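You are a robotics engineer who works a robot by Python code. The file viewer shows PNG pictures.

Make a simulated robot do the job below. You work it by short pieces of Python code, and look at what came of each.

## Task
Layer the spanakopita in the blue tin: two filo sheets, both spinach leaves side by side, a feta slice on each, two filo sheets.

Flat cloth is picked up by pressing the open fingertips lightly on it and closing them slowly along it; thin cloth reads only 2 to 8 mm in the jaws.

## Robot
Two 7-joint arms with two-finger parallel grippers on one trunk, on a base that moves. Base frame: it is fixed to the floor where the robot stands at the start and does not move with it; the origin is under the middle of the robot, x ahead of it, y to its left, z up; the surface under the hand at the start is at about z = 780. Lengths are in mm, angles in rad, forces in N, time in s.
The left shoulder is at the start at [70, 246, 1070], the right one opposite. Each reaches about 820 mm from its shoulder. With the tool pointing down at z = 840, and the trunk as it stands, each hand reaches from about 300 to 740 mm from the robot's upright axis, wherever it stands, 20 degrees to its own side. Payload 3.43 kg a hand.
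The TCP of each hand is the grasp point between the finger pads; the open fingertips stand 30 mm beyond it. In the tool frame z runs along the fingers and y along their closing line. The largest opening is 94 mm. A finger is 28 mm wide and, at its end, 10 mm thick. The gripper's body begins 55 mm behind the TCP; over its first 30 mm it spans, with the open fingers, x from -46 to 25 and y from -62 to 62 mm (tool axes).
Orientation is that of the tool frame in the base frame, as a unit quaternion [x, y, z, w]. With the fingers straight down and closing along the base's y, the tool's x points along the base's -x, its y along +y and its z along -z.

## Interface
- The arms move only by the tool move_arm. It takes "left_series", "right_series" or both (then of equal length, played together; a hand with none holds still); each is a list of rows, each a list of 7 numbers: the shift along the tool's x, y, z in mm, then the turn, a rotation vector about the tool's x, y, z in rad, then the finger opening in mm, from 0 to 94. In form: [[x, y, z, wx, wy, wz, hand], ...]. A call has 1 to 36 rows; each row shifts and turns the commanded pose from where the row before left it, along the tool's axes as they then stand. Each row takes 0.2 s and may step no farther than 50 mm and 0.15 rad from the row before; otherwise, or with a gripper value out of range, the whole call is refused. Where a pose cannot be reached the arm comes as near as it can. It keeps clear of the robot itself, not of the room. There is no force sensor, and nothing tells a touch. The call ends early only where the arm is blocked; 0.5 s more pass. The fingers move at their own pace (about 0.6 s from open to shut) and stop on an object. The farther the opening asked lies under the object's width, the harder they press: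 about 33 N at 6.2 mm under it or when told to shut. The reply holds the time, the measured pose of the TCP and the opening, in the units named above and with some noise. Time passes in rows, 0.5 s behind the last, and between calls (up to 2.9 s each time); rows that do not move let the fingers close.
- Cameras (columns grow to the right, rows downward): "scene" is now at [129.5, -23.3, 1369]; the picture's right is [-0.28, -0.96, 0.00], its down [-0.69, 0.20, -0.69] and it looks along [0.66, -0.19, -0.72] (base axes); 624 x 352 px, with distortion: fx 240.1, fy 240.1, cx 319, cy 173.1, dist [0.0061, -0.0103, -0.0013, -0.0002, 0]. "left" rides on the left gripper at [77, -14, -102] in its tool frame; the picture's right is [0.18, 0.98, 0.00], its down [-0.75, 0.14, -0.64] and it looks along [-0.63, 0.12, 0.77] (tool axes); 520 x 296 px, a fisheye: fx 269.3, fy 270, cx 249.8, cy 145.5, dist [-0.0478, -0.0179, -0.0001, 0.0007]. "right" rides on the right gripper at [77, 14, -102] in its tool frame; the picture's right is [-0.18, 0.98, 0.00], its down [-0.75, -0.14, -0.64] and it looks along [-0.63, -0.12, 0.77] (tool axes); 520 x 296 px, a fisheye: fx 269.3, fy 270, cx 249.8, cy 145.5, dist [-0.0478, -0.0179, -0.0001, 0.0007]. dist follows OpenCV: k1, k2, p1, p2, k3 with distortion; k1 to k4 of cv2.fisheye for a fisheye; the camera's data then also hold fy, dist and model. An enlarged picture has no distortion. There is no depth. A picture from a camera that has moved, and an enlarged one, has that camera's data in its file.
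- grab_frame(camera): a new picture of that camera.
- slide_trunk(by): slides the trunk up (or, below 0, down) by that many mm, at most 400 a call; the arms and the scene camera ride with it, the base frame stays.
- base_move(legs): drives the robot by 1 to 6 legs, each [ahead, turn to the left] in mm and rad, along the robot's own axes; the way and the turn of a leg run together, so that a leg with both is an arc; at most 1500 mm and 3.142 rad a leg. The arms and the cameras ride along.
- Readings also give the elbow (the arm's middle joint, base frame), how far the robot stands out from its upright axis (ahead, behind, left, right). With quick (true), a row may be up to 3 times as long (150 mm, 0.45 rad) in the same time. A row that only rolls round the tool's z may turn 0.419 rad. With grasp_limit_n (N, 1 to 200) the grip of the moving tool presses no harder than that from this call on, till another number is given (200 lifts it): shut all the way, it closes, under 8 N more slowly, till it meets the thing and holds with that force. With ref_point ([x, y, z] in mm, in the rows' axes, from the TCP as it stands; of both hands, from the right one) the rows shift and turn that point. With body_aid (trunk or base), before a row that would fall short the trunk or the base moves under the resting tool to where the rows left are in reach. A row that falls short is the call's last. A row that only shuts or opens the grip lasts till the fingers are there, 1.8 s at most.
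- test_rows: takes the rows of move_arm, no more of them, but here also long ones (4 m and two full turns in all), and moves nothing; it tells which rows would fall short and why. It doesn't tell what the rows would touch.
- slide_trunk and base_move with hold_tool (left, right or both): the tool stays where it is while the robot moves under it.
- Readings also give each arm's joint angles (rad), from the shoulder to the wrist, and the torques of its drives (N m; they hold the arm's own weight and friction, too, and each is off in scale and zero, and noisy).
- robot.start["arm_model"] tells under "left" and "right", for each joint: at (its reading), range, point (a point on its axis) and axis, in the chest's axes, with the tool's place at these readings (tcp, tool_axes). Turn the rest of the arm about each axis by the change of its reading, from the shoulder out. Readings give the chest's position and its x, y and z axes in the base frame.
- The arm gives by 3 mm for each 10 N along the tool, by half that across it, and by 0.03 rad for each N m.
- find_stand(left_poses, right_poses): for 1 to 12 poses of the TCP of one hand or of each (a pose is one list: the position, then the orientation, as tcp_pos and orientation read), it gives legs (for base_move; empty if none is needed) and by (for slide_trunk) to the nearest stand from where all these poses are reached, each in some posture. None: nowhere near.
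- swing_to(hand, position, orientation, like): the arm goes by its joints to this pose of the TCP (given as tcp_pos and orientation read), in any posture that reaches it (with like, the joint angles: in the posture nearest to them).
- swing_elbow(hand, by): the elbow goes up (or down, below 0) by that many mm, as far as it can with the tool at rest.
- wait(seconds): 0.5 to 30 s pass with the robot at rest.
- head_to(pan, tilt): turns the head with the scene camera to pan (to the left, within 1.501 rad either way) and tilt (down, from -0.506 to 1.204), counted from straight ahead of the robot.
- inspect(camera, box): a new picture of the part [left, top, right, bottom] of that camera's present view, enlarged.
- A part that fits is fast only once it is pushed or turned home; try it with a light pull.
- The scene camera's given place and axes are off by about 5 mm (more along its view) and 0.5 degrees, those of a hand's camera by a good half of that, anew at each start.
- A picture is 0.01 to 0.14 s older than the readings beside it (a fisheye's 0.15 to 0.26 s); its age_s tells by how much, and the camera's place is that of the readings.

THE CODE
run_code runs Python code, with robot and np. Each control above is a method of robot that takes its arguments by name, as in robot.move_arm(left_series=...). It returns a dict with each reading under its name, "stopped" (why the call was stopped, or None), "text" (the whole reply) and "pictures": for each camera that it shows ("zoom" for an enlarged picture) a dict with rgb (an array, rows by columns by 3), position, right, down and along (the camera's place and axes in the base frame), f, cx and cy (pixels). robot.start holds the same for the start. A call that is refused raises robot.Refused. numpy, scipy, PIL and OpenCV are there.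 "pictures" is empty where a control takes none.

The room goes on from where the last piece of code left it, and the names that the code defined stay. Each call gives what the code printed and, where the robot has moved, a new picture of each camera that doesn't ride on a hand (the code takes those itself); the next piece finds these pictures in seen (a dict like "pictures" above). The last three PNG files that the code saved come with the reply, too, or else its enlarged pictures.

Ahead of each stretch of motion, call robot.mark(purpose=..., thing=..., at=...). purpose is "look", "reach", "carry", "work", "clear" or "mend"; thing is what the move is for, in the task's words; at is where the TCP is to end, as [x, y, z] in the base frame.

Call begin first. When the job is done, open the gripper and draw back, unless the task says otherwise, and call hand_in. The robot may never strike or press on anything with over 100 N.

Request:
begin()

```text
The code runs in /workdir/runs/start0.
time: 0.0
left_tcp_pos: [490.9, 102.7, 1114.7]
left_orientation: [0.0, 1.0, -0.001, 0.0]
left_opening: 93.9
left_joint angles: [2.815, 0.04, 0.456, 1.477, 0.323, -1.663, 0.958]
left_joint torques: [11.9, 2.34, 1.34, -7.51, -0.07, 0.01, -0.31]
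left_elbow: [186.0, 244.0, 1336.7]
right_tcp_pos: [476.6, -331.7, 1020.1]
right_orientation: [0.0, 1.0, 0.0, 0.0]
right_opening: 93.8
right_joint angles: [2.894, 0.138, -0.143, 1.794, 0.246, -1.278, 0.234]
right_joint torques: [12.9, -3.95, 1.2, -7.0, 0.12, -0.18, -0.01]
right_elbow: [168.9, -289.8, 1340.9]
trunk travel left (down, up): [-650.0, 190.0]
robot x, y, heading: [-2.4, -2.9, -0.001]
stands out: [550.0, 272.0, 310.0, 393.0]
chest position: [-0.5, -1.3, 1070.5]
chest axes: [[1.0, 0.0, -0.0001], [0.0, 1.0, 0.0001], [0.0001, -0.0001, 1.0]]
head pan, tilt: [-0.284, 0.81]
at 0 s; pictures: scene
```

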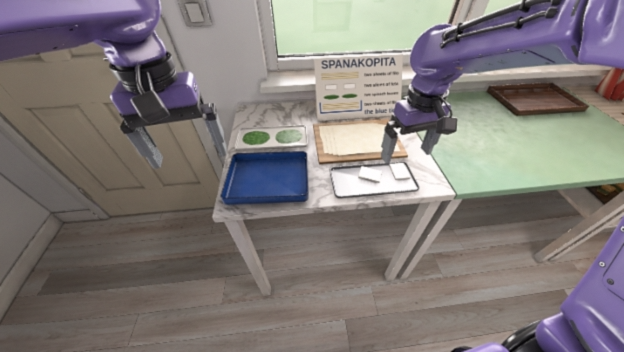

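```python
from PIL import Image
import cv2
print(robot.start.keys())
print(robot.start['pictures']['scene'].keys())
r=robot.inspect(camera='scene',box=[200,100,460,230])
z1=r['pictures']['zoom']
print({k:v for k,v in z1.items() if k!='rgb'}, z1['rgb'].shape)
r=robot.inspect(camera='scene',box=[300,45,420,125])
z2=r['pictures']['zoom']
r=robot.inspect(camera='scene',box=[305,110,435,205])
z3=r['pictures']['zoom']
print(robot.start['arm_model'])
```

```text
dict_keys(['stopped', 'text', 'time', 'left_tcp_pos', 'left_orientation', 'left_opening', 'left_joint angles', 'left_joint torques', 'left_elbow', 'right_tcp_pos', 'right_orientation', 'right_opening', 'right_joint angles', 'right_joint torques', 'right_elbow', 'trunk travel left (down, up)', 'robot x, y, heading', 'stands out', 'chest position', 'chest axes', 'head pan, tilt', 'pictures', 'arm_model'])
dict_keys(['position', 'right', 'down', 'along', 'f', 'cx', 'cy', 'fy', 'dist', 'model', 'age_s', 'rgb'])
{'position': array([ 129.5,  -23.3, 1369. ]), 'right': array([-0.2815, -0.9596,  0.    ]), 'down': array([-0.6949,  0.2038, -0.6896]), 'along': array([ 0.6617, -0.1941, -0.7242]), 'f': 576.2, 'cx': 285.3, 'cy': 194.2, 'age_s': 0.04} (350, 624, 3)
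{'left': {'at': [2.81591, 0.04084, 0.45571, 1.47742, 0.32236, -1.66278, 0.95819], 'range': [[-1.15192, 2.96706], [-0.40143, 2.56563], [-2.56563, 2.56563], [0.03491, 2.51327], [-2.86234, 2.86234], [-2.86234, 2.86234], [-3.00197, 3.00197]], 'point': [[69.9, 177.1, 0.1], [69.9, 246.4, 0.1], [97.6, 249.9, 82.3], [187.8, 245.2, 266.2], [289.3, 201.2, 275.5], [490.1, 102.5, 234.4], [490.1, 102.4, 179.4]], 'axis': [[0.0, -1.0, 0.0001], [-0.9475, 0.0, 0.3198], [-0.3196, -0.041, -0.9467], [0.4052, 0.8972, -0.1756], [-0.8826, 0.434, 0.1806], [-0.7089, -0.4974, 0.5001], [-0.0005, 0.0005, 1.0]], 'slides': [False, False, False, False, False, False, False], 'tcp': [490.2, 102.4, 44.4], 'tool_axes': [[-1.0, 0.0004, -0.0005], [0.0004, 1.0, -0.0005], [0.0005, -0.0005, -1.0]]}, 'right': {'at': [2.89393, 0.13736, -0.14242, 1.79333, 0.24592, -1.27706, 0.2344], 'range': [[-1.15192, 2.96706], [-0.40143, 2.56563], [-2.56563, 2.56563], [0.03491, 2.51327], [-2.86234, 2.86234], [-2.86234, 2.86234], [-3.00197, 3.00197]], 'point': [[69.9, -177.0, 0.1], [69.9, -246.2, 0.1], [90.9, -258.1, 83.5], [168.5, -290.0, 270.4], [275.7, -306.3, 246.5], [475.3, -330.6, 140.3], [475.4, -330.6, 85.3]], 'axis': [[0.0, -1.0, 0.0001], [0.9695, 0.0, -0.2451], [0.2428, -0.1368, 0.9604], [0.1708, 0.9806, 0.0965], [0.8778, -0.107, -0.4669], [0.2012, -0.8424, -0.4999], [0.0004, -0.0002, -1.0]], 'slides': [False, False, False, False, False, False, False], 'tcp': [475.4, -330.7, -49.7], 'tool_axes': [[-1.0, 0.0, -0.0004], [0.0, 1.0, -0.0002], [0.0004, -0.0002, -1.0]]}}
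at 0 s; pictures: 002_zoom.png, 003_zoom.png, 004_zoom.png
```

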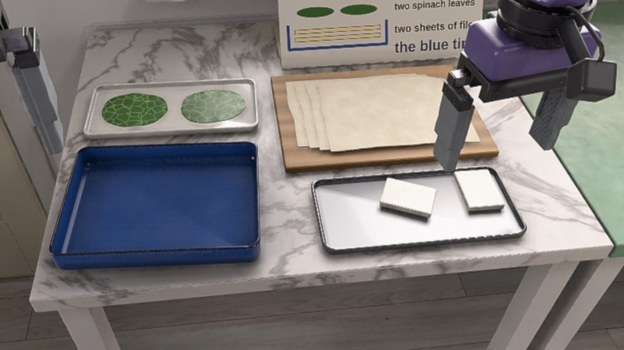

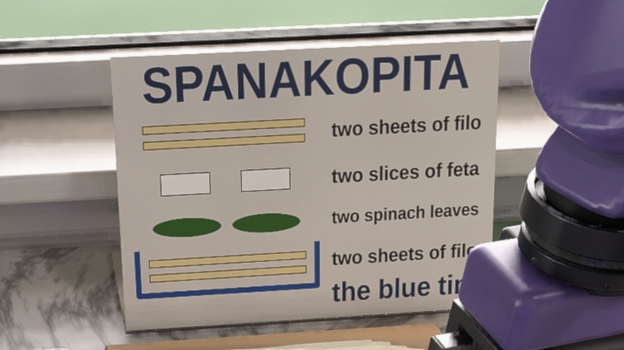

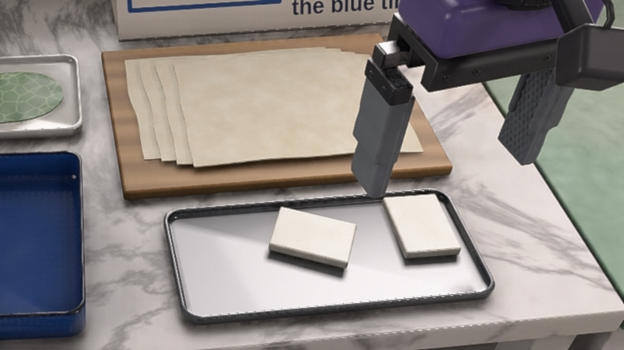

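```python
from scipy.spatial.transform import Rotation as R
def save(p,name,scale=1):
    im=Image.fromarray(p['rgb'] if isinstance(p,dict) else p)
    if scale!=1: im=im.resize((int(im.width*scale),int(im.height*scale)),Image.LANCZOS)
    im.save(name)
rl=robot.grab_frame(camera='left'); pl=rl['pictures']['left']
rr=robot.grab_frame(camera='right'); pr=rr['pictures']['right']
print({k:v for k,v in pl.items() if k!='rgb'})
print({k:v for k,v in pr.items() if k!='rgb'})
save(pl,'l0.png',2); save(pr,'r0.png',2)
ps=robot.grab_frame(camera='scene')['pictures']['scene']; save(ps,'s0.png',2)
print({k:v for k,v in ps.items() if k!='rgb'})
```

```text
{'position': array([ 413. ,   89. , 1217.3]), 'right': array([-1.842e-01,  9.829e-01, -7.000e-04]), 'down': array([0.7533, 0.1417, 0.6423]), 'along': array([ 0.6313,  0.1177, -0.7665]), 'f': 269.3, 'cx': 249.8, 'cy': 145.5, 'fy': 270.0, 'dist': array([-0.0478, -0.0179, -0.0001,  0.0007]), 'model': 'fisheye', 'age_s': 0.242}
{'position': array([ 398.6, -317.2, 1121.9]), 'right': array([0.1816, 0.9834, 0.0011]), 'down': array([ 0.7541, -0.1399,  0.6416]), 'along': array([ 0.6311, -0.1157, -0.767 ]), 'f': 269.3, 'cx': 249.8, 'cy': 145.5, 'fy': 270.0, 'dist': array([-0.0478, -0.0179, -0.0001,  0.0007]), 'model': 'fisheye', 'age_s': 0.187}
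{'position': array([ 129.5,  -23.3, 1369. ]), 'right': array([-0.2815, -0.9596,  0.    ]), 'down': array([-0.6949,  0.2038, -0.6896]), 'along': array([ 0.6617, -0.1941, -0.7242]), 'f': 240.1, 'cx': 319.0, 'cy': 173.1, 'fy': 240.1, 'dist': array([ 0.0061, -0.0103, -0.0013, -0.0002,  0.    ]), 'model': 'radial', 'age_s': 0.04}
at 0 s; pictures: l0.png, r0.png, s0.png
```

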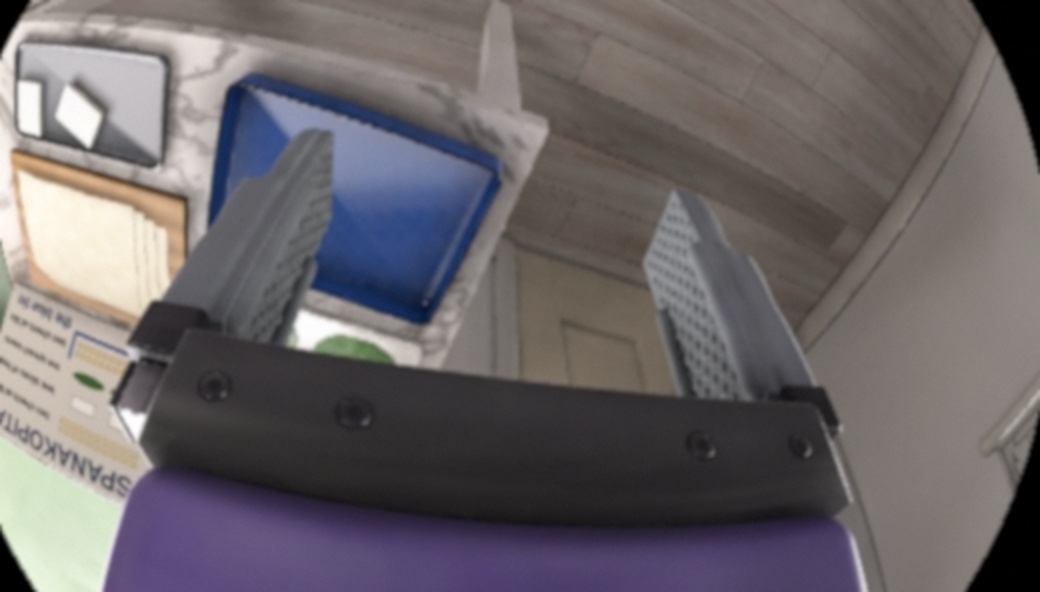

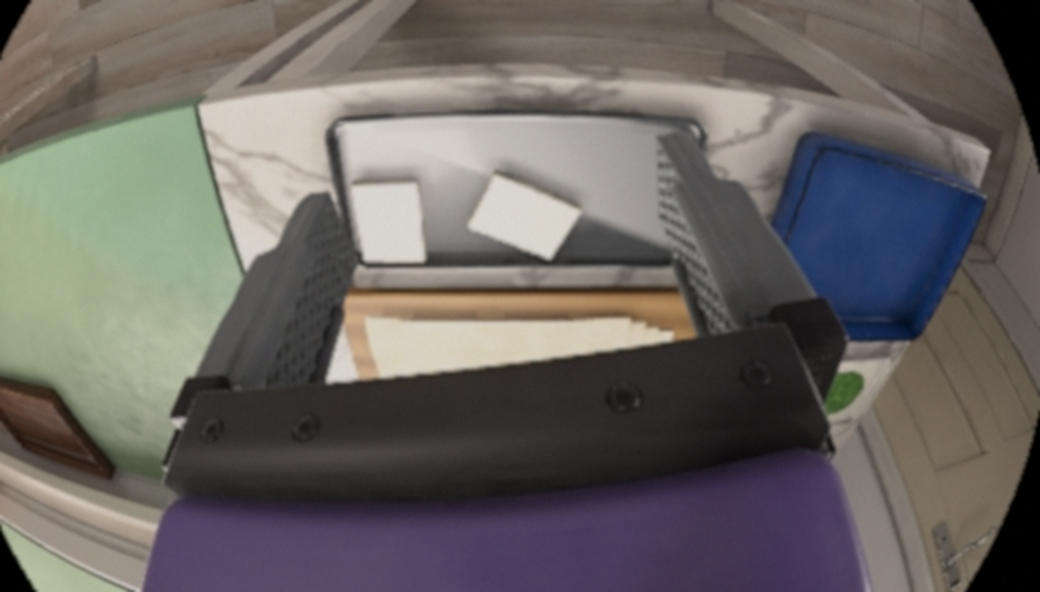

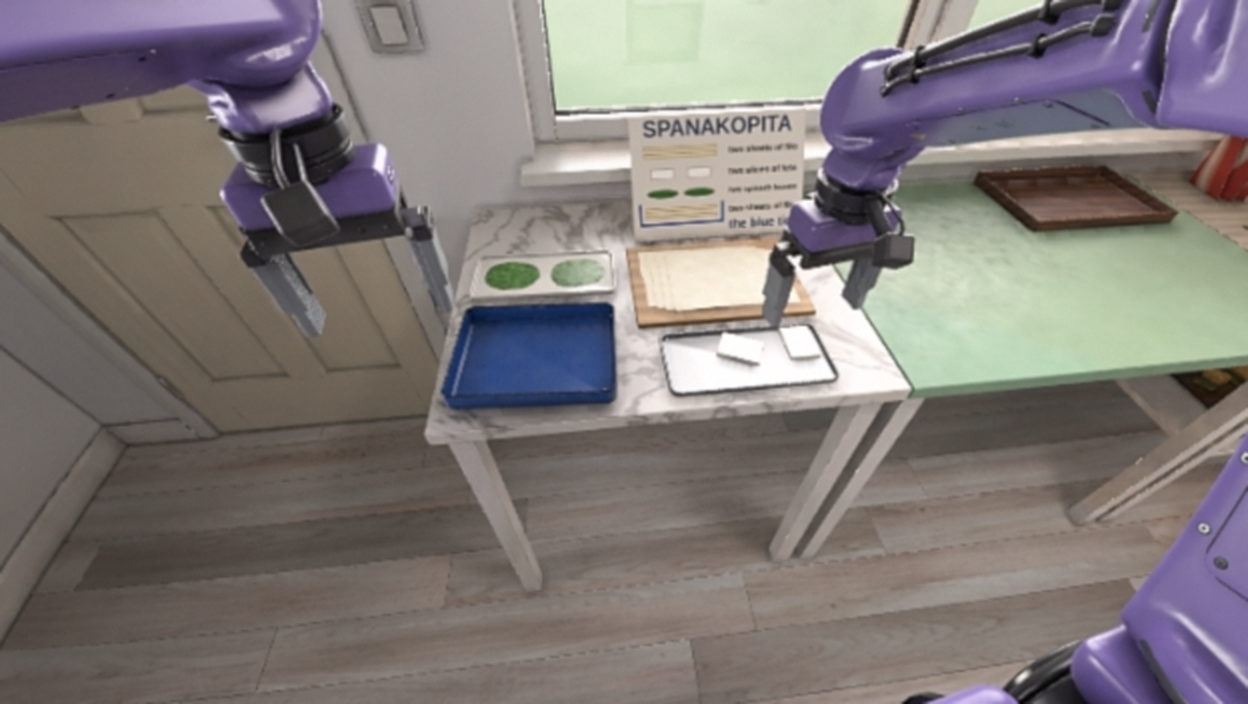

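```python
def proj(p,P):
    P=np.atleast_2d(np.asarray(P,float))
    d=P-p['position']
    x=d@p['right']; y=d@p['down']; z=d@p['along']
    a=x/z; b=y/z
    m=p.get('model'); f=p['f']; fy=p.get('fy',f)
    if m=='fisheye':
        r=np.hypot(x,y); th=np.arctan2(r,z); k=p['dist']
        td=th*(1+k[0]*th**2+k[1]*th**4+k[2]*th**6+k[3]*th**8)
        s=td/np.maximum(r,1e-9); a=x*s; b=y*s
    elif m=='radial':
        k1,k2,p1,p2,k3=p['dist']; r2=a*a+b*b; s=1+k1*r2+k2*r2**2+k3*r2**3
        a,b=a*s+2*p1*a*b+p2*(r2+2*a*a), b*s+p1*(r2+2*b*b)+2*p2*a*b
    return np.stack([f*a+p['cx'],fy*b+p['cy']],1)
def ray(p,uv):
    uv=np.atleast_2d(np.asarray(uv,float))
    m=p.get('model'); f=p['f']; fy=p.get('fy',f)
    K=np.array([[f,0,p['cx']],[0,fy,p['cy']],[0,0,1.]])
    if m=='fisheye': n=cv2.fisheye.undistortPoints(uv[:,None,:].copy(),K,np.array(p['dist'],float))[:,0]
    elif m=='radial': n=cv2.undistortPoints(uv[:,None,:].copy(),K,np.array(p['dist'],float))[:,0]
    else: n=np.stack([(uv[:,0]-p['cx'])/f,(uv[:,1]-p['cy'])/fy],1)
    d=n[:,:1]*p['right']+n[:,1:]*p['down']+p['along']
    return d/np.linalg.norm(d,axis=1,keepdims=True)
def onz(p,uv,z):
    d=ray(p,uv); t=(z-p['position'][2])/d[:,2]
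    return p['position']+d*t[:,None]
def tri(obs):
    A=np.zeros((3,3)); b=np.zeros(3)
    for p,uv in obs:
        d=ray(p,uv)[0]; M=np.eye(3)-np.outer(d,d); A+=M; b+=M@p['position']
    X=np.linalg.solve(A,b)
    return X,[np.round(proj(p,X)[0]-uv,1) for p,uv in obs]
def ortho(p,z,xr,yr,s=2.0,grid=50):
    xs=np.arange(xr[1],xr[0],-1/s); ys=np.arange(yr[1],yr[0],-1/s)
    X,Y=np.meshgrid(xs,ys,indexing='ij')
    P=np.stack([X.ravel(),Y.ravel(),np.full(X.size,z)],1)
    uv=proj(p,P).reshape(X.shape+(2,)).astype(np.float32)
    im=cv2.remap(np.ascontiguousarray(p['rgb']),uv[...,0],uv[...,1],cv2.INTER_CUBIC)
    if grid:
        ov=im.copy()
        for x in range(int(np.ceil(xr[0]/grid))*grid,int(xr[1]),grid):
            r=int(round((xr[1]-x)*s)); cv2.line(ov,(0,r),(im.shape[1],r),(255,0,0),1); 
        for y in range(int(np.ceil(yr[0]/grid))*grid,int(yr[1]),grid):
            c=int(round((yr[1]-y)*s)); cv2.line(ov,(c,0),(c,im.shape[0]),(255,0,0),1); 
        im=cv2.addWeighted(im,0.7,ov,0.3,0)
        for x in range(int(np.ceil(xr[0]/grid))*grid,int(xr[1]),grid):
            r=int(round((xr[1]-x)*s)); cv2.putText(im,str(x),(2,r-2),0,0.4,(255,0,0),1)
        for y in range(int(np.ceil(yr[0]/grid))*grid,int(yr[1]),grid):
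            c=int(round((yr[1]-y)*s)); cv2.putText(im,str(y),(c+2,12),0,0.4,(255,0,0),1)
    return im
save(ortho(z1,780,(400,1000),(-600,150),1.6),'o1.png')
save(ortho(pr,780,(400,1000),(-600,150),1.6),'o2.png')
save(ortho(pl,780,(400,1000),(-600,150),1.6),'o3.png')
```

```text
at 0 s; pictures: o1.png, o2.png, o3.png
```

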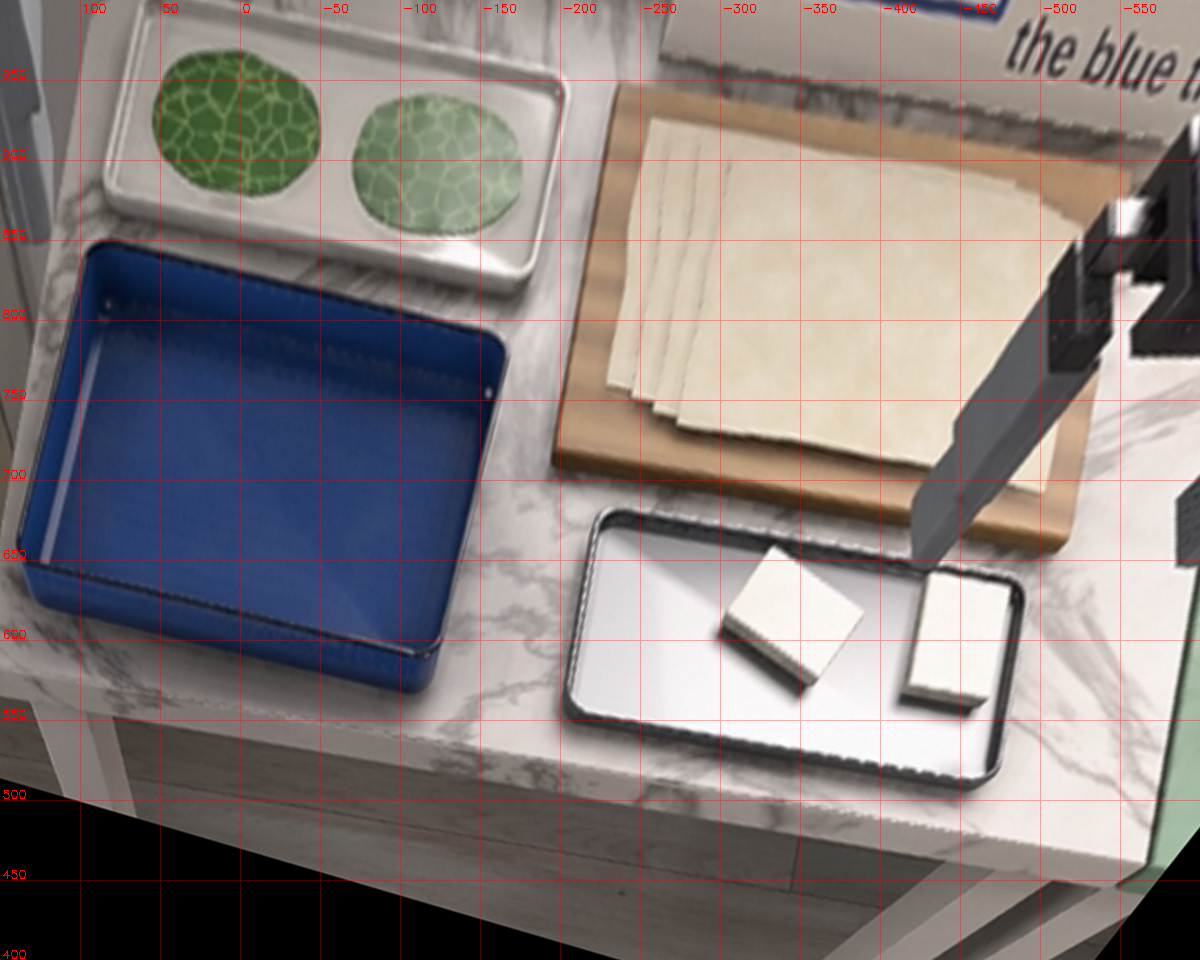

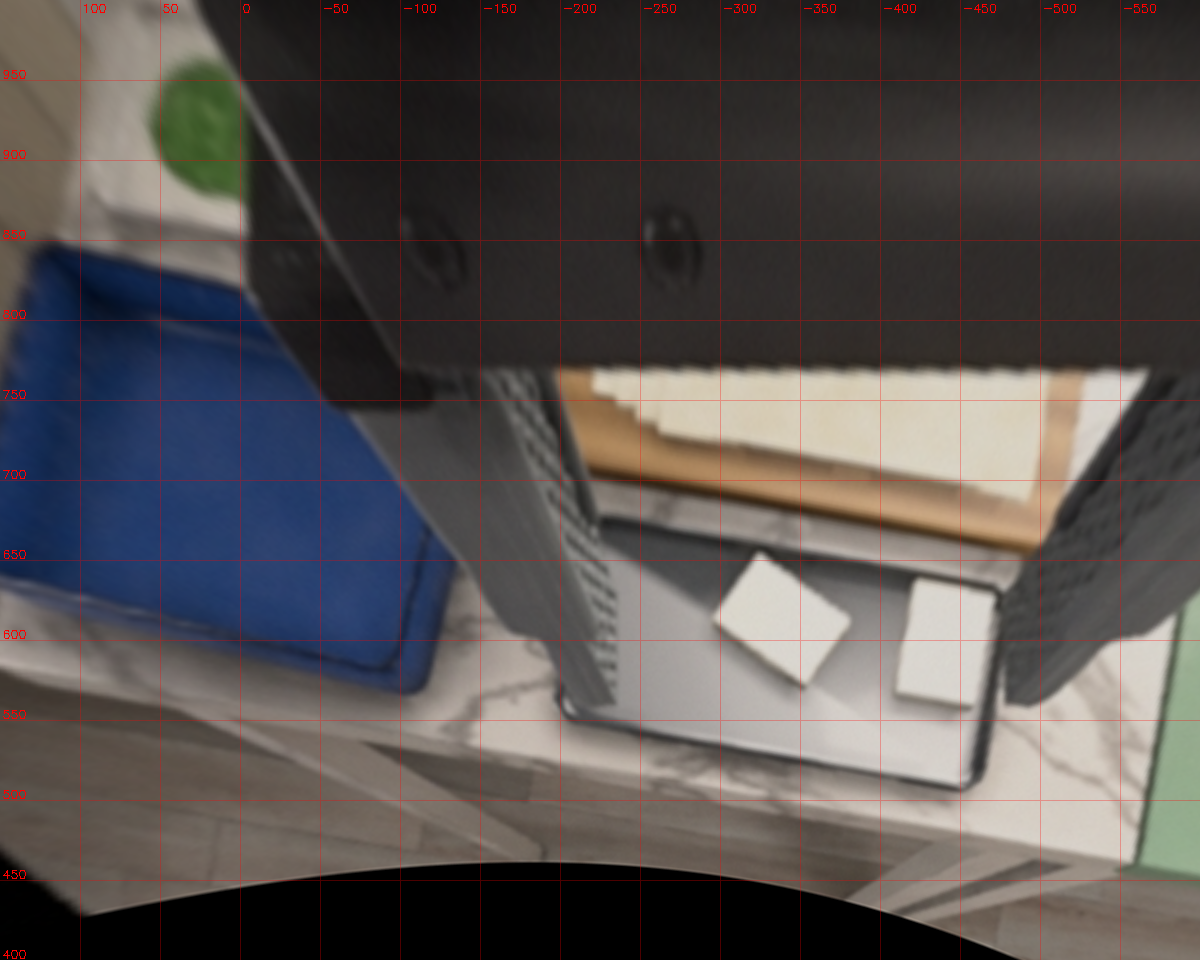

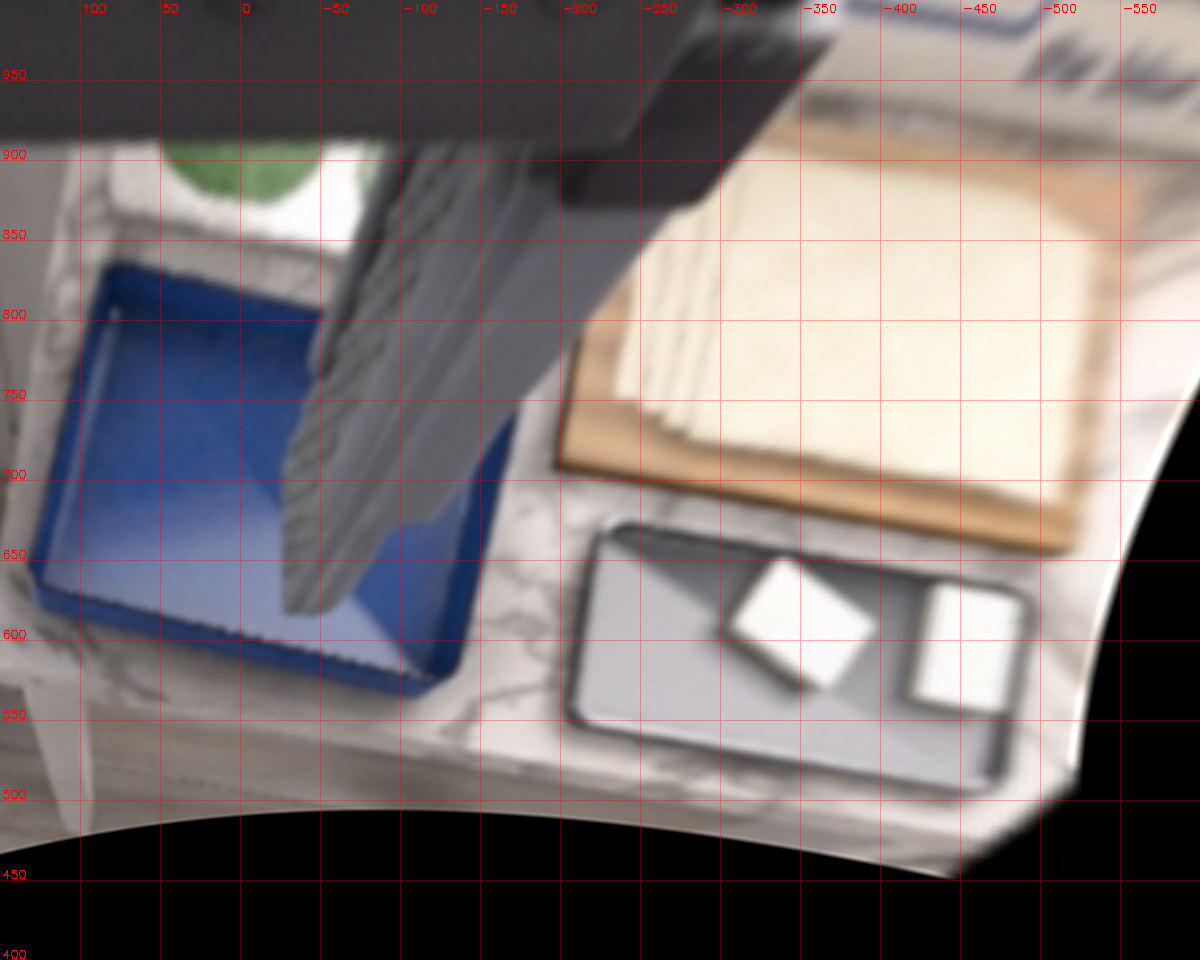

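```python
zf=robot.inspect(camera='scene',box=[308,112,412,170])['pictures']['zoom']
zl=robot.inspect(camera='scene',box=[222,112,326,170])['pictures']['zoom']
zt=robot.inspect(camera='scene',box=[214,148,318,207])['pictures']['zoom']
save(zf,'a.png',2); save(zl,'b.png',2); save(zt,'c.png',2)
print(onz(ps,[[533/2,588/2],[780/2,557/2],[806/2,555/2]],0))
print(onz(ps,[[427/2,432/2],[911/2,391/2],[478/2,207/2]],780))
```

```text
[[ 605.86808454  128.01571401    0.        ]
 [ 493.30853826 -540.96151065    0.        ]
 [ 477.76528753 -612.98942244    0.        ]]
[[ 588.86964846  159.97272154  780.        ]
 [ 455.51517738 -561.21148258  780.        ]
 [1202.71247118   50.92174711  780.        ]]
at 0 s; pictures: a.png, b.png, c.png
```

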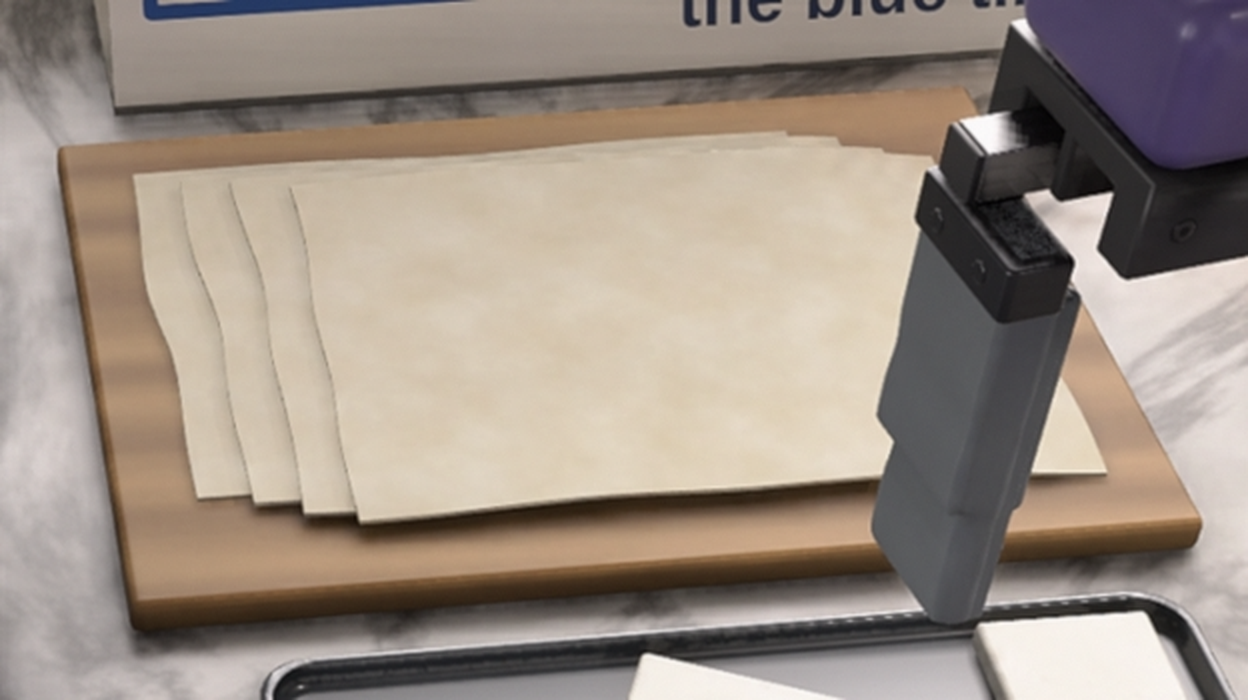

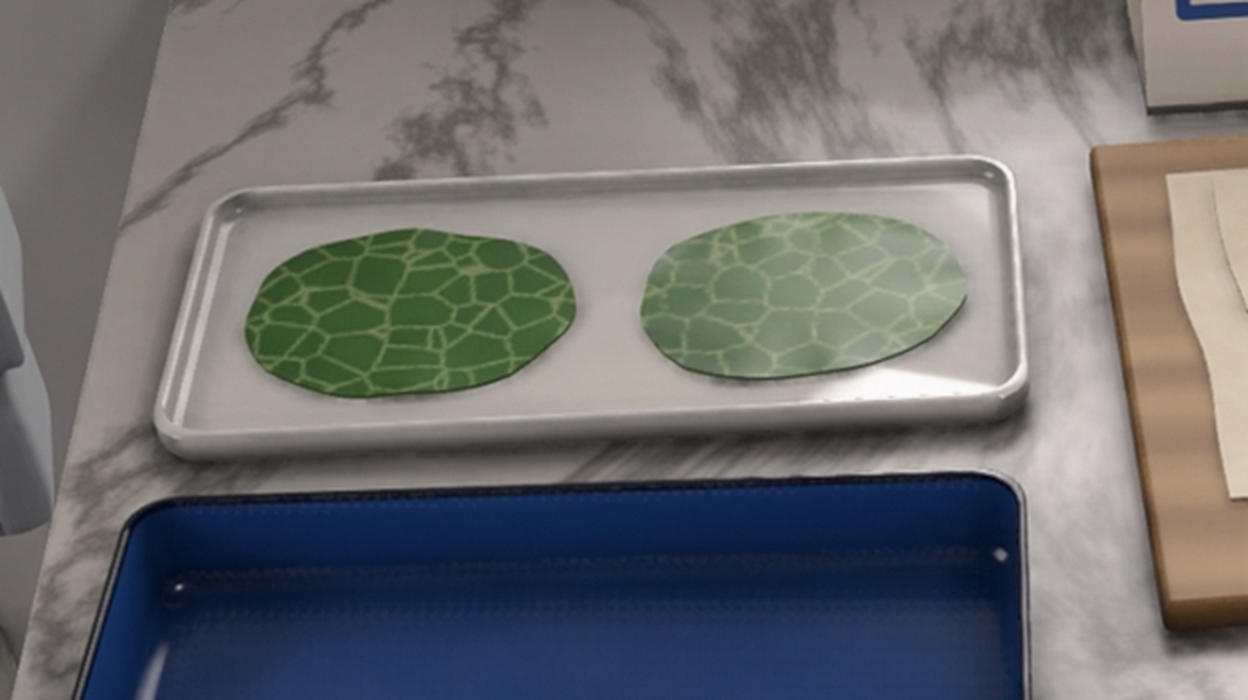

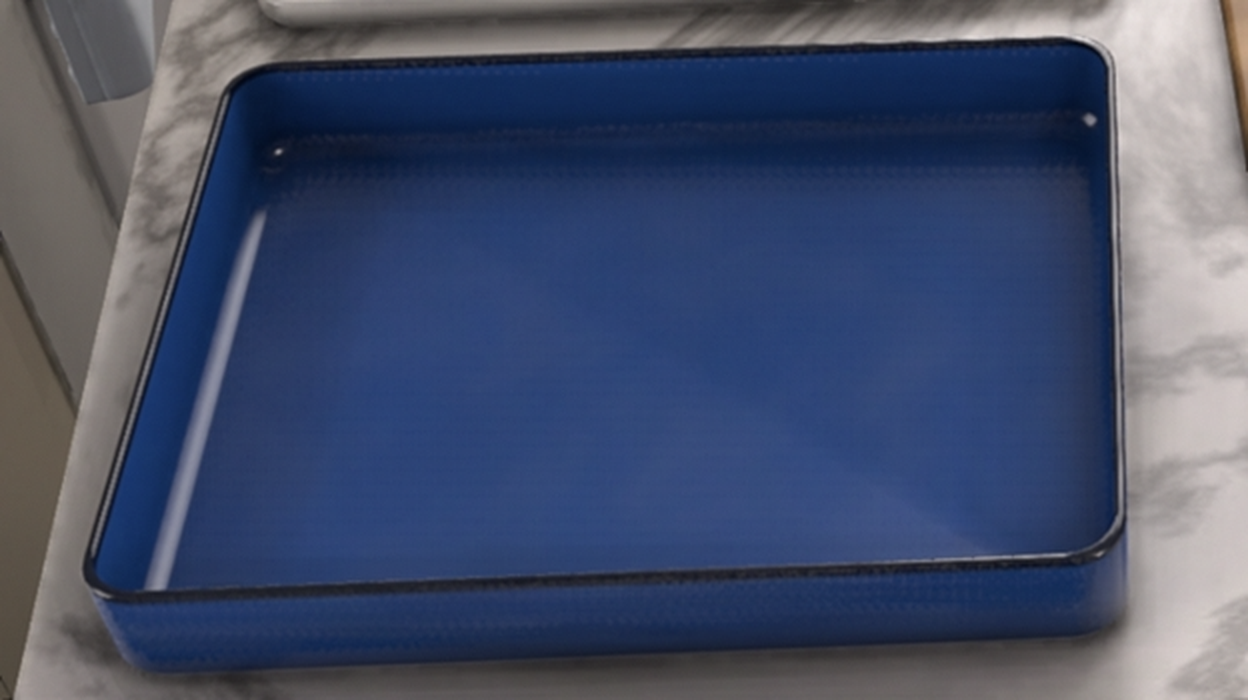

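```python
zlf=robot.inspect(camera='left',box=[0,70,130,170])['pictures']['zoom']
zrf=robot.inspect(camera='right',box=[160,80,360,195])['pictures']['zoom']
zlt=robot.inspect(camera='left',box=[90,25,280,175])['pictures']['zoom']
for p in (zlf,zrf,zlt): print(p['rgb'].shape,p['f'])
save(zlf,'a.png',2); save(zrf,'b.png',2); save(zlt,'c.png',2)
```

```text
(520, 520, 3) 446.6
(520, 520, 3) 645.0
(520, 520, 3) 580.5
at 0 s; pictures: a.png, b.png, c.png
```

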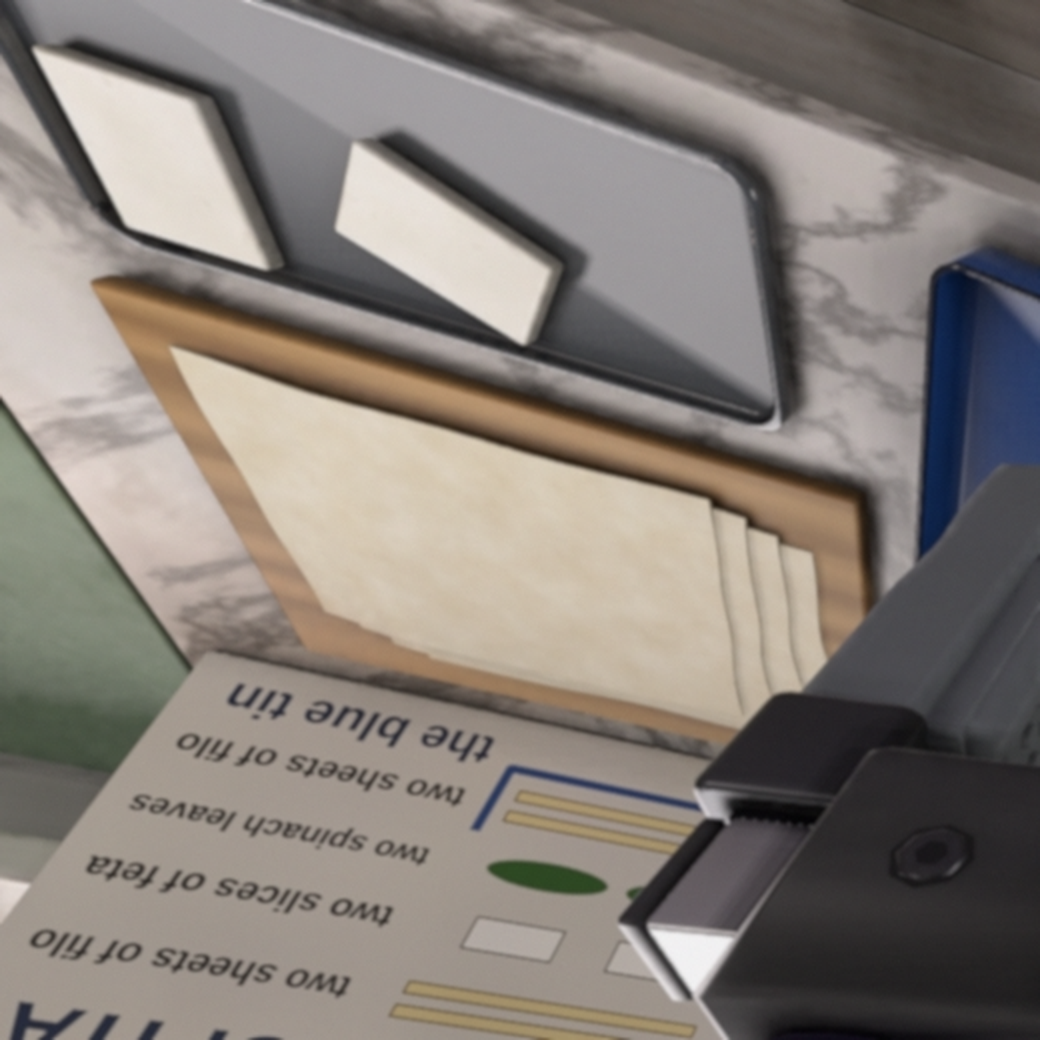

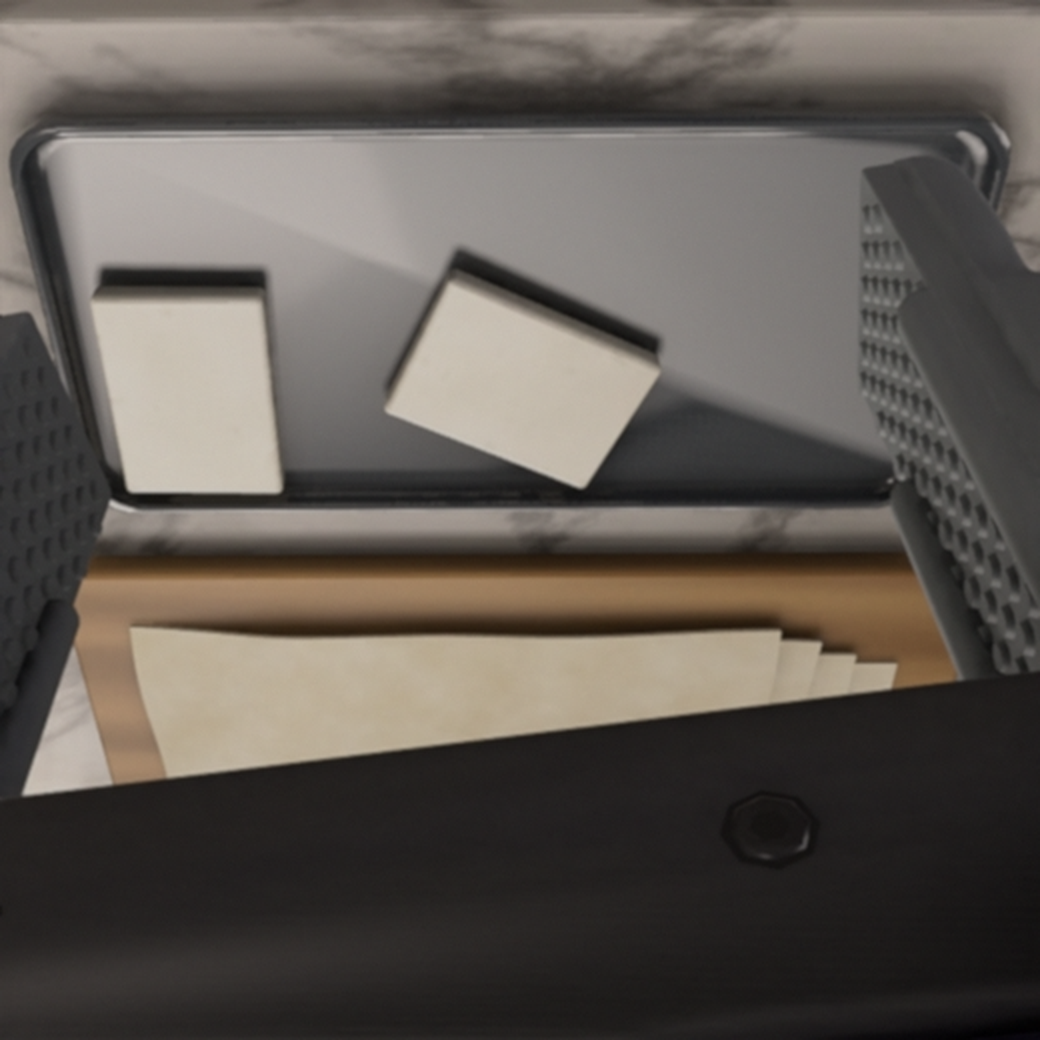

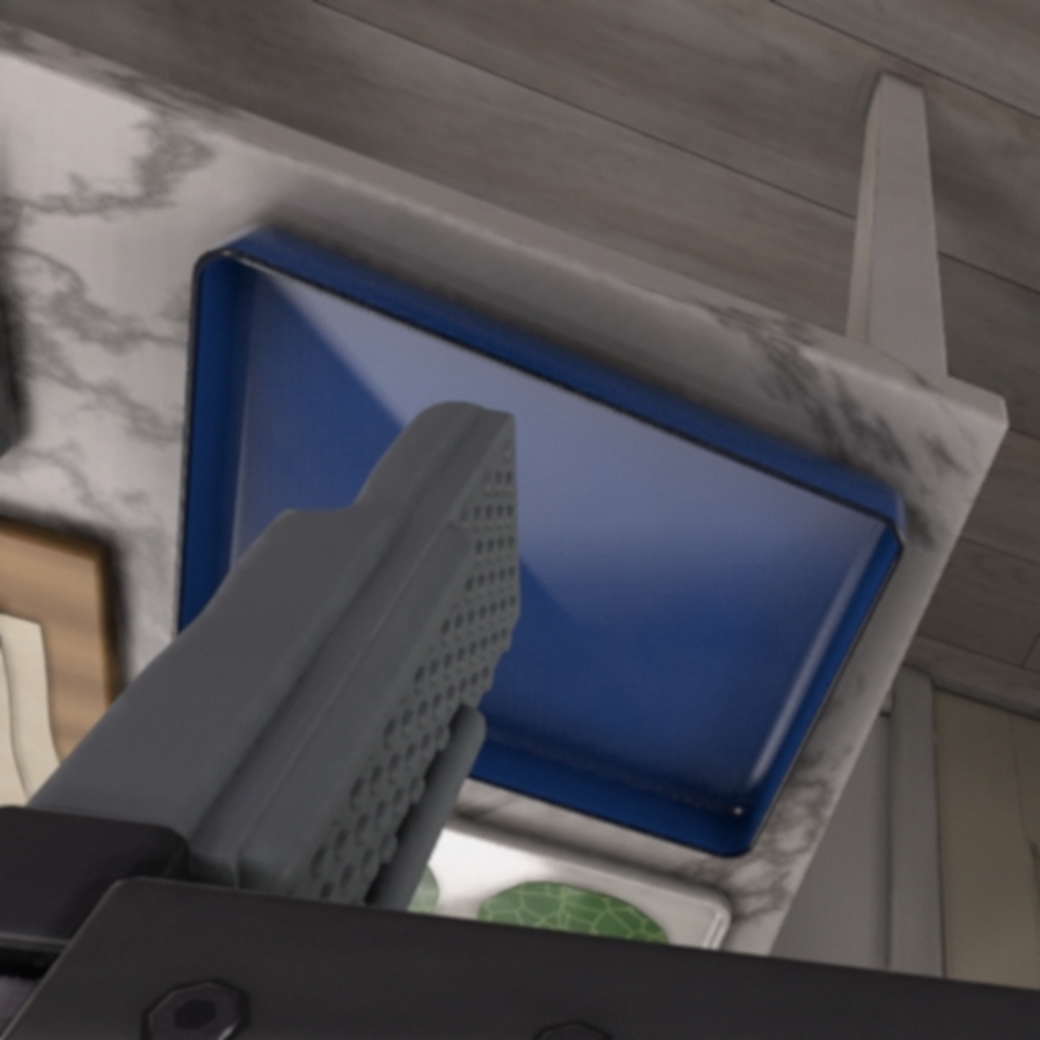

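```python
def h(u,v,s=2): return np.array([(u+0.5)/s-0.5,(v+0.5)/s-0.5])
np.set_printoptions(suppress=True,precision=1,linewidth=150)
pts={
'top NL':[(zf,h(359,522)),(zlf,h(710,499)),(zrf,h(781,630))],
's3 NL':[(zf,h(303,513)),(zlf,h(746,517)),(zrf,h(822,641))],
's2 NL':[(zf,h(252,503)),(zlf,h(779,536)),(zrf,h(857,654))],
's1 NL':[(zf,h(197,497)),(zlf,h(813,552)),(zrf,h(897,663))],
'top NR':[(zf,h(1107,473)),(zlf,h(169,346)),(zrf,h(130,627))],
'top FR':[(zf,h(933,155)),(zlf,h(326,612))],
's1 FR':[(zf,h(787,131)),(zlf,h(425,653))],
'board NL':[(zf,h(133,602)),(zlf,h(858,497))],
'board NR':[(zf,h(1201,518)),(zlf,h(93,284))],
'feta1 far-left':[(zf,h(644,654)),(zlf,h(526,345)),(zrf,h(583,489))],
'feta2 far-left':[(zf,h(977,624)),(zlf,h(272,269)),(zrf,h(282,493))],
'feta2 far-right':[(zf,h(1147,613)),(zlf,h(128,228)),(zrf,h(127,492))],
}
for k,o in pts.items():
    X,e=tri(o); print(k,X,e, [tri([o[i],o[j]])[0] for i,j in ((1,2),)] if len(o)==3 else '')
print('tin spec FL',tri([(zt,h(278,152)),(zlt,h(738,811))]))
print('tin rim NL',tri([(zt,h(95,588)),(zlt,h(901,538))]))
print('tin rim NR',tri([(zt,h(1108,548)),(zlt,h(206,258))]))
print('tin rim FL',tri([(zt,h(243,72)),(zlt,h(745,853))]))
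q=[0,1,0,0]
def Q(yaw): return (R.from_euler('z',yaw)*R.from_quat(q)).as_quat().round(4).tolist()
th=np.radians(-10)
L=[[790,-290,830]+Q(th),[700,70,815]+Q(th),[922,2,815]+Q(th),[897,-123,815]+Q(th)]
Rr=[[770,-480,830]+Q(th),[680,-100,815]+Q(th),[600,-440,820]+Q(th)]
print(robot.find_stand(left_poses=L,right_poses=Rr))
```

```text
top NL [ 714.3 -263.8  798.1] [array([-0.8,  1.6]), array([-0.7,  0.3]), array([-0.2,  0.4])] [array([ 714.3, -263.6,  797.5])]
s3 NL [ 723.5 -249.7  797. ] [array([-0.6,  2. ]), array([-0.7,  0.4]), array([-0. ,  0.6])] [array([ 723.4, -249.5,  796.2])]
s2 NL [ 734.1 -237.3  795.1] [array([-0.7,  1.9]), array([-0.7,  0.3]), array([-0.1,  0.7])] [array([ 734.1, -237.1,  794.4])]
s1 NL [ 742.7 -222.9  793.7] [array([-0.6,  1.9]), array([-0.6,  0.3]), array([-0.1,  0.7])] [array([ 742.6, -222.7,  793. ])]
top NR [ 672.7 -484.   798.3] [array([-3.9,  1.1]), array([-1.2, -1. ]), array([-2.4,  1.2])] [array([ 672.4, -482.1,  798.7])]
top FR [ 841.  -516.8  792.4] [array([-0.1,  1.2]), array([-0.5,  0.5])] 
s1 FR [ 859.7 -470.1  797.9] [array([-0.2,  2.1]), array([-0.8,  0.9])] 
board NL [ 703.4 -191.1  793.6] [array([-1.2,  3.7]), array([-1.6,  1.4])] 
board NR [ 652.9 -508.6  790.6] [array([-0.3,  1.7]), array([-1. ,  0.7])] 
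feta1 far-left [ 644.4 -323.7  794.4] [array([-2.4,  0.4]), array([-1.2, -0.1]), array([-1.1, -0.4])] [array([ 644.6, -323. ,  794.2])]
feta2 far-left [ 627.  -417.5  796.3] [array([-3.8,  1. ]), array([-1.9,  0. ]), array([-2.1, -0.5])] [array([ 627.1, -416.1,  796.3])]
feta2 far-right [ 618.  -465.9  796.7] [array([-4.7, -0.1]), array([-1.3, -1.2]), array([-3.1,  0.2])] [array([ 617.8, -463.5,  797.9])]
tin spec FL (array([797.5,  80.8, 789.3]), [array([-0.1,  0. ]), array([-0., -0.])])
tin rim NL (array([626.6, 129.5, 809.1]), [array([-0.6,  0.4]), array([-0.4,  0. ])])
tin rim NR (array([ 565.7, -114.1,  813.2]), [array([ 0.5, -0.9]), array([ 0.6, -0.6])])
tin rim FL (array([803.3,  85.5, 814.5]), [array([-2.3,  3.5]), array([-2. ,  1.5])])
{'stopped': None, 'text': 'legs: [[0.0, -0.464], [335.4, 0.0], [0.0, 0.202]]\nby: 0.0', 'legs': [[0.0, -0.464], [335.4, 0.0], [0.0, 0.202]], 'by': 0.0, 'pictures': {}}
at 0 s; pictures: scene
```

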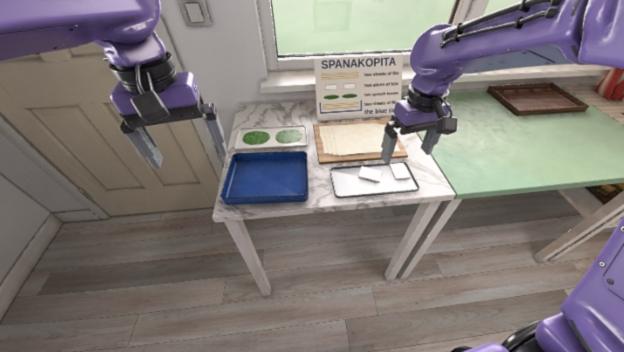

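```python
from scipy.optimize import least_squares
AM=robot.start['arm_model']
def fk(side,q):
    m=AM[side]; Rm=np.eye(3); t=np.zeros(3); pts=[]
    for i in range(7):
        a=np.array(m['axis'][i]); p=np.array(m['point'][i])
        pts.append(Rm@p+t)
        Ri=R.from_rotvec(a/np.linalg.norm(a)*(q[i]-m['at'][i])).as_matrix()
        t=Rm@(p-Ri@p)+t; Rm=Rm@Ri
    return Rm@np.array(m['tcp'])+t, Rm@np.array(m['tool_axes']).T, pts
def ik(side,P,Rt,q0):
    lo,hi=np.array(AM[side]['range']).T
    def f(q):
        p,Rm,_=fk(side,q)
        return np.r_[(p-P),300*R.from_matrix(Rm@Rt.T).as_rotvec(),0.5*(q-q0)]
    s=least_squares(f,np.clip(q0,lo+0.031,hi-0.031),bounds=(lo+0.03,hi-0.03))
    return s.x,np.linalg.norm(s.fun[:6])
TH=np.radians(-10.5)
U=np.array([np.cos(TH),np.sin(TH),0]); V=np.array([-np.sin(TH),np.cos(TH),0]); Z=np.array([0,0,1.])
def uv(P): P=np.asarray(P,float); return np.stack([P@U,P@V,P[...,2]],-1)
def W(u,v,z): return u*U+v*V+z*Z
R0=R.from_quat([0,1,0,0])
def ori(yaw=0,roll=0,pitch=0):
    # yaw (deg) relative to the table; roll>0: fingers point to the left; pitch>0: fingers point away
    return R.from_euler('z',TH+np.radians(yaw))*R.from_euler('y',-np.radians(pitch))*R.from_euler('x',np.radians(roll))*R0
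for n,P in dict(topNL=[714.3,-263.8,798],topNR=[672.7,-484,798],topFR=[836,-512,798],tinNL=[626.6,129.5,812],tinNR=[565.7,-114,812],leaf1=[918,2,784],leaf2=[893,-122,784],feta2=[590,-445,796]).items(): print(n,uv(P))
tests={'right':[('filo',835,-325,826,0,0),('lift',835,-200,1040,0,10),('hang',680,205,1000,-3,15),('lay',680,20,815,-3,0),('f1',660,-225,815,-25,0),('f2',660,-330,815,0,0),('fp',680,155,820,-3,0),('fp',680,155,820,-90,0)],
'left':[('leaf1',902,169,815,0,0),('leaf2',900,42,815,0,0),('p1',680,160,817,-3,0),('p2',680,50,817,-3,0),('park',700,380,1000,0,0)]}
for su,sv in ((280,26),(300,26),(290,-30)):
    print('stand',su,sv)
    for side in tests:
        q=np.array(AM[side]['at'])
        for n,u,v,z,yaw,roll in tests[side]:
            P=np.array([u-su,v-sv,z-1070.]); Rt=(R.from_euler('z',-TH)*ori(yaw,roll)).as_matrix()
            q,e=ik(side,P,Rt,q)
            pts=fk(side,q)[2]
            print('  ',side,n,'err %.1f'%e,' '.join('%.2f'%a for a in q),'elbow',pts[3]+[0,0,1070])
```

```text
topNL [ 750.4 -129.2  798. ]
topNR [ 749.6 -353.3  798. ]
topFR [ 915.3 -351.1  798. ]
tinNL [592.5 241.5 812. ]
tinNR [577.  -9. 812.]
leaf1 [902.3 169.3 784. ]
leaf2 [900.3  42.8 784. ]
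feta2 [ 661.2 -330.   796. ]
stand 280 26
   right filo err 0.0 2.29 0.21 -0.10 1.49 0.15 -0.91 0.08 elbow [ 302.7 -308.1 1233.4]
   right lift err 0.0 2.65 0.13 0.10 1.43 0.43 -1.45 0.44 elbow [ 230.5 -280.6 1310.4]
   right hang err 0.0 2.68 -0.37 0.82 1.43 0.36 -1.09 1.18 elbow [ 204.4 -120.8 1295.7]
   right lay err 0.0 2.54 -0.36 0.52 1.90 0.11 -0.64 0.89 elbow [ 241.9 -129.9 1274. ]
   right f1 err 0.0 2.63 0.05 0.00 2.28 -0.03 -0.41 0.64 elbow [ 236.4 -261.9 1308.3]
   right f2 err 0.0 2.68 0.35 -0.24 2.21 -0.34 -0.50 0.18 elbow [ 216.8 -351.2 1298.3]
   right fp err 0.0 2.20 -0.37 0.83 1.47 -0.36 -1.02 1.56 elbow [ 293.6 -120.7 1207.6]
   right fp err 11.3 2.24 -0.37 0.79 1.50 -0.28 -0.96 2.97 elbow [ 288.5 -121.4 1216.1]
   left leaf1 err 0.0 2.02 -0.03 0.28 1.09 0.02 -1.14 0.63 elbow [ 342.5  228.1 1170.5]
   left leaf2 err 0.0 1.88 -0.28 0.34 0.78 0.10 -1.31 0.86 elbow [ 340.6  156.3 1127.6]
   left p1 err 0.0 2.56 -0.05 0.33 2.14 -0.18 -0.52 0.67 elbow [ 252.2  221.4 1295.6]
   left p2 err 0.0 2.52 -0.27 0.53 1.94 -0.05 -0.63 0.86 elbow [ 251.7  155.1 1278.3]
   left park err 0.0 2.94 1.17 0.39 2.01 -0.55 -1.88 1.16 elbow [ 121.8  508.4 1185.8]
stand 300 26
   right filo err 0.0 2.34 0.21 -0.11 1.59 0.13 -0.85 0.07 elbow [ 293.3 -309.9 1245.4]
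   right lift err 0.0 2.72 0.14 0.09 1.54 0.42 -1.41 0.42 elbow [ 213.4 -283.  1320.6]
   right hang err 0.0 2.75 -0.37 0.84 1.49 0.40 -1.06 1.17 elbow [ 189.  -120.4 1304. ]
   right lay err 0.0 2.58 -0.37 0.55 1.96 0.12 -0.60 0.89 elbow [ 231.2 -126.5 1280.7]
   right f1 err 0.0 2.67 0.05 -0.00 2.35 -0.04 -0.37 0.63 elbow [ 228.5 -260.4 1313.7]
   right f2 err 0.0 2.71 0.34 -0.28 2.28 -0.36 -0.45 0.16 elbow [ 208.2 -349.5 1304.4]
   right fp err 0.0 2.23 -0.37 0.86 1.54 -0.39 -0.98 1.60 elbow [ 288.3 -120.2 1215.4]
   right fp err 15.4 2.29 -0.37 0.81 1.57 -0.27 -0.91 2.97 elbow [ 280.7 -121.1 1226.9]
   left leaf1 err 0.0 2.09 -0.03 0.28 1.22 -0.01 -1.06 0.63 elbow [ 335.1  230.9 1188.9]
   left leaf2 err 0.0 1.98 -0.27 0.35 0.96 0.08 -1.21 0.85 elbow [ 334.7  158.9 1153.3]
   left p1 err 0.0 2.60 -0.07 0.34 2.21 -0.18 -0.48 0.67 elbow [ 243.2  217.5 1302.1]
   left p2 err 0.0 2.56 -0.28 0.55 2.01 -0.04 -0.59 0.87 elbow [ 241.7  151.7 1285.1]
   left park err 0.0 2.94 1.32 0.47 2.09 -0.54 -2.05 1.31 elbow [ 113.1  523.4 1148.3]
stand 290 -30
   right filo err 0.0 2.32 0.10 -0.05 1.59 0.18 -0.85 0.15 elbow [ 300.5 -275.5 1245.2]
   right lift err 0.0 2.68 0.05 0.17 1.48 0.46 -1.41 0.51 elbow [ 225.5 -255.5 1315.9]
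   right hang err 0.0 2.39 -0.37 1.09 1.21 -0.10 -1.23 1.57 elbow [ 258.  -116.6 1250.4]
   right lay err 0.0 2.33 -0.24 0.74 1.78 -0.40 -0.81 1.44 elbow [ 285.  -159.1 1245.7]
   right f1 err 0.0 2.60 0.17 0.23 2.30 -0.55 -0.49 1.31 elbow [ 242.  -288.  1301.1]
   right f2 err 0.0 2.69 0.50 -0.04 2.30 -0.80 -0.61 0.77 elbow [ 207.  -385.5 1285.7]
   right fp err 0.0 1.90 -0.37 1.08 1.26 -0.67 -1.33 1.85 elbow [ 321.  -116.7 1140.1]
   right fp err 44.8 2.15 -0.37 0.86 1.39 -0.32 -1.01 2.97 elbow [ 299.8 -120.  1196.3]
   left leaf1 err 0.0 2.08 0.08 0.26 1.21 -0.04 -1.07 0.55 elbow [ 336.4  263.  1185.9]
   left leaf2 err 0.0 2.01 -0.16 0.33 1.04 0.03 -1.16 0.76 elbow [ 339.6  191.  1164.6]
   left p1 err 0.0 2.60 0.05 0.20 2.23 -0.25 -0.47 0.55 elbow [ 244.6  254.5 1302.8]
   left p2 err 0.0 2.56 -0.17 0.44 2.09 -0.10 -0.54 0.76 elbow [ 247.4  184.8 1292.4]
   left park err 0.0 2.94 1.44 0.49 1.97 -0.55 -2.22 1.26 elbow [ 106.   531.6 1115.4]
at 0 s; pictures: none, as the robot has not moved
```

```python
robot.mark(purpose='reach',thing='filo sheets',at=[700,-440,1020])
r=robot.base_move(legs=[[295,float(TH)]])
print(r['text'])
```

```text
time: 2.6
left_tcp_pos: [786.8, -15.4, 1113.2]
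left_orientation: [0.092, 0.996, 0.0, 0.0]
left_opening: 93.9
left_joint angles: [2.815, 0.04, 0.456, 1.477, 0.323, -1.663, 0.958]
left_joint torques: [12.01, 2.63, 1.2, -7.23, -0.17, 0.09, -0.35]
left_elbow: [518.2, 181.2, 1335.3]
right_tcp_pos: [693.2, -439.4, 1021.0]
right_orientation: [0.092, 0.996, 0.001, 0.0]
right_opening: 93.8
right_joint angles: [2.892, 0.138, -0.141, 1.792, 0.246, -1.278, 0.236]
right_joint torques: [12.66, -4.7, 1.79, -7.05, 0.11, -0.08, 0.0]
right_elbow: [401.5, -345.3, 1340.6]
trunk travel left (down, up): [-650.0, 190.0]
robot x, y, heading: [289.8, -28.9, -0.181]
stands out: [550.0, 272.0, 310.0, 392.0]
chest position: [286.4, -25.4, 1070.0]
chest axes: [[0.9831, -0.1833, 0.0005], [0.1833, 0.9831, -0.0001], [-0.0005, 0.0002, 1.0]]
head pan, tilt: [-0.284, 0.81]
at 3 s; pictures: scene
```

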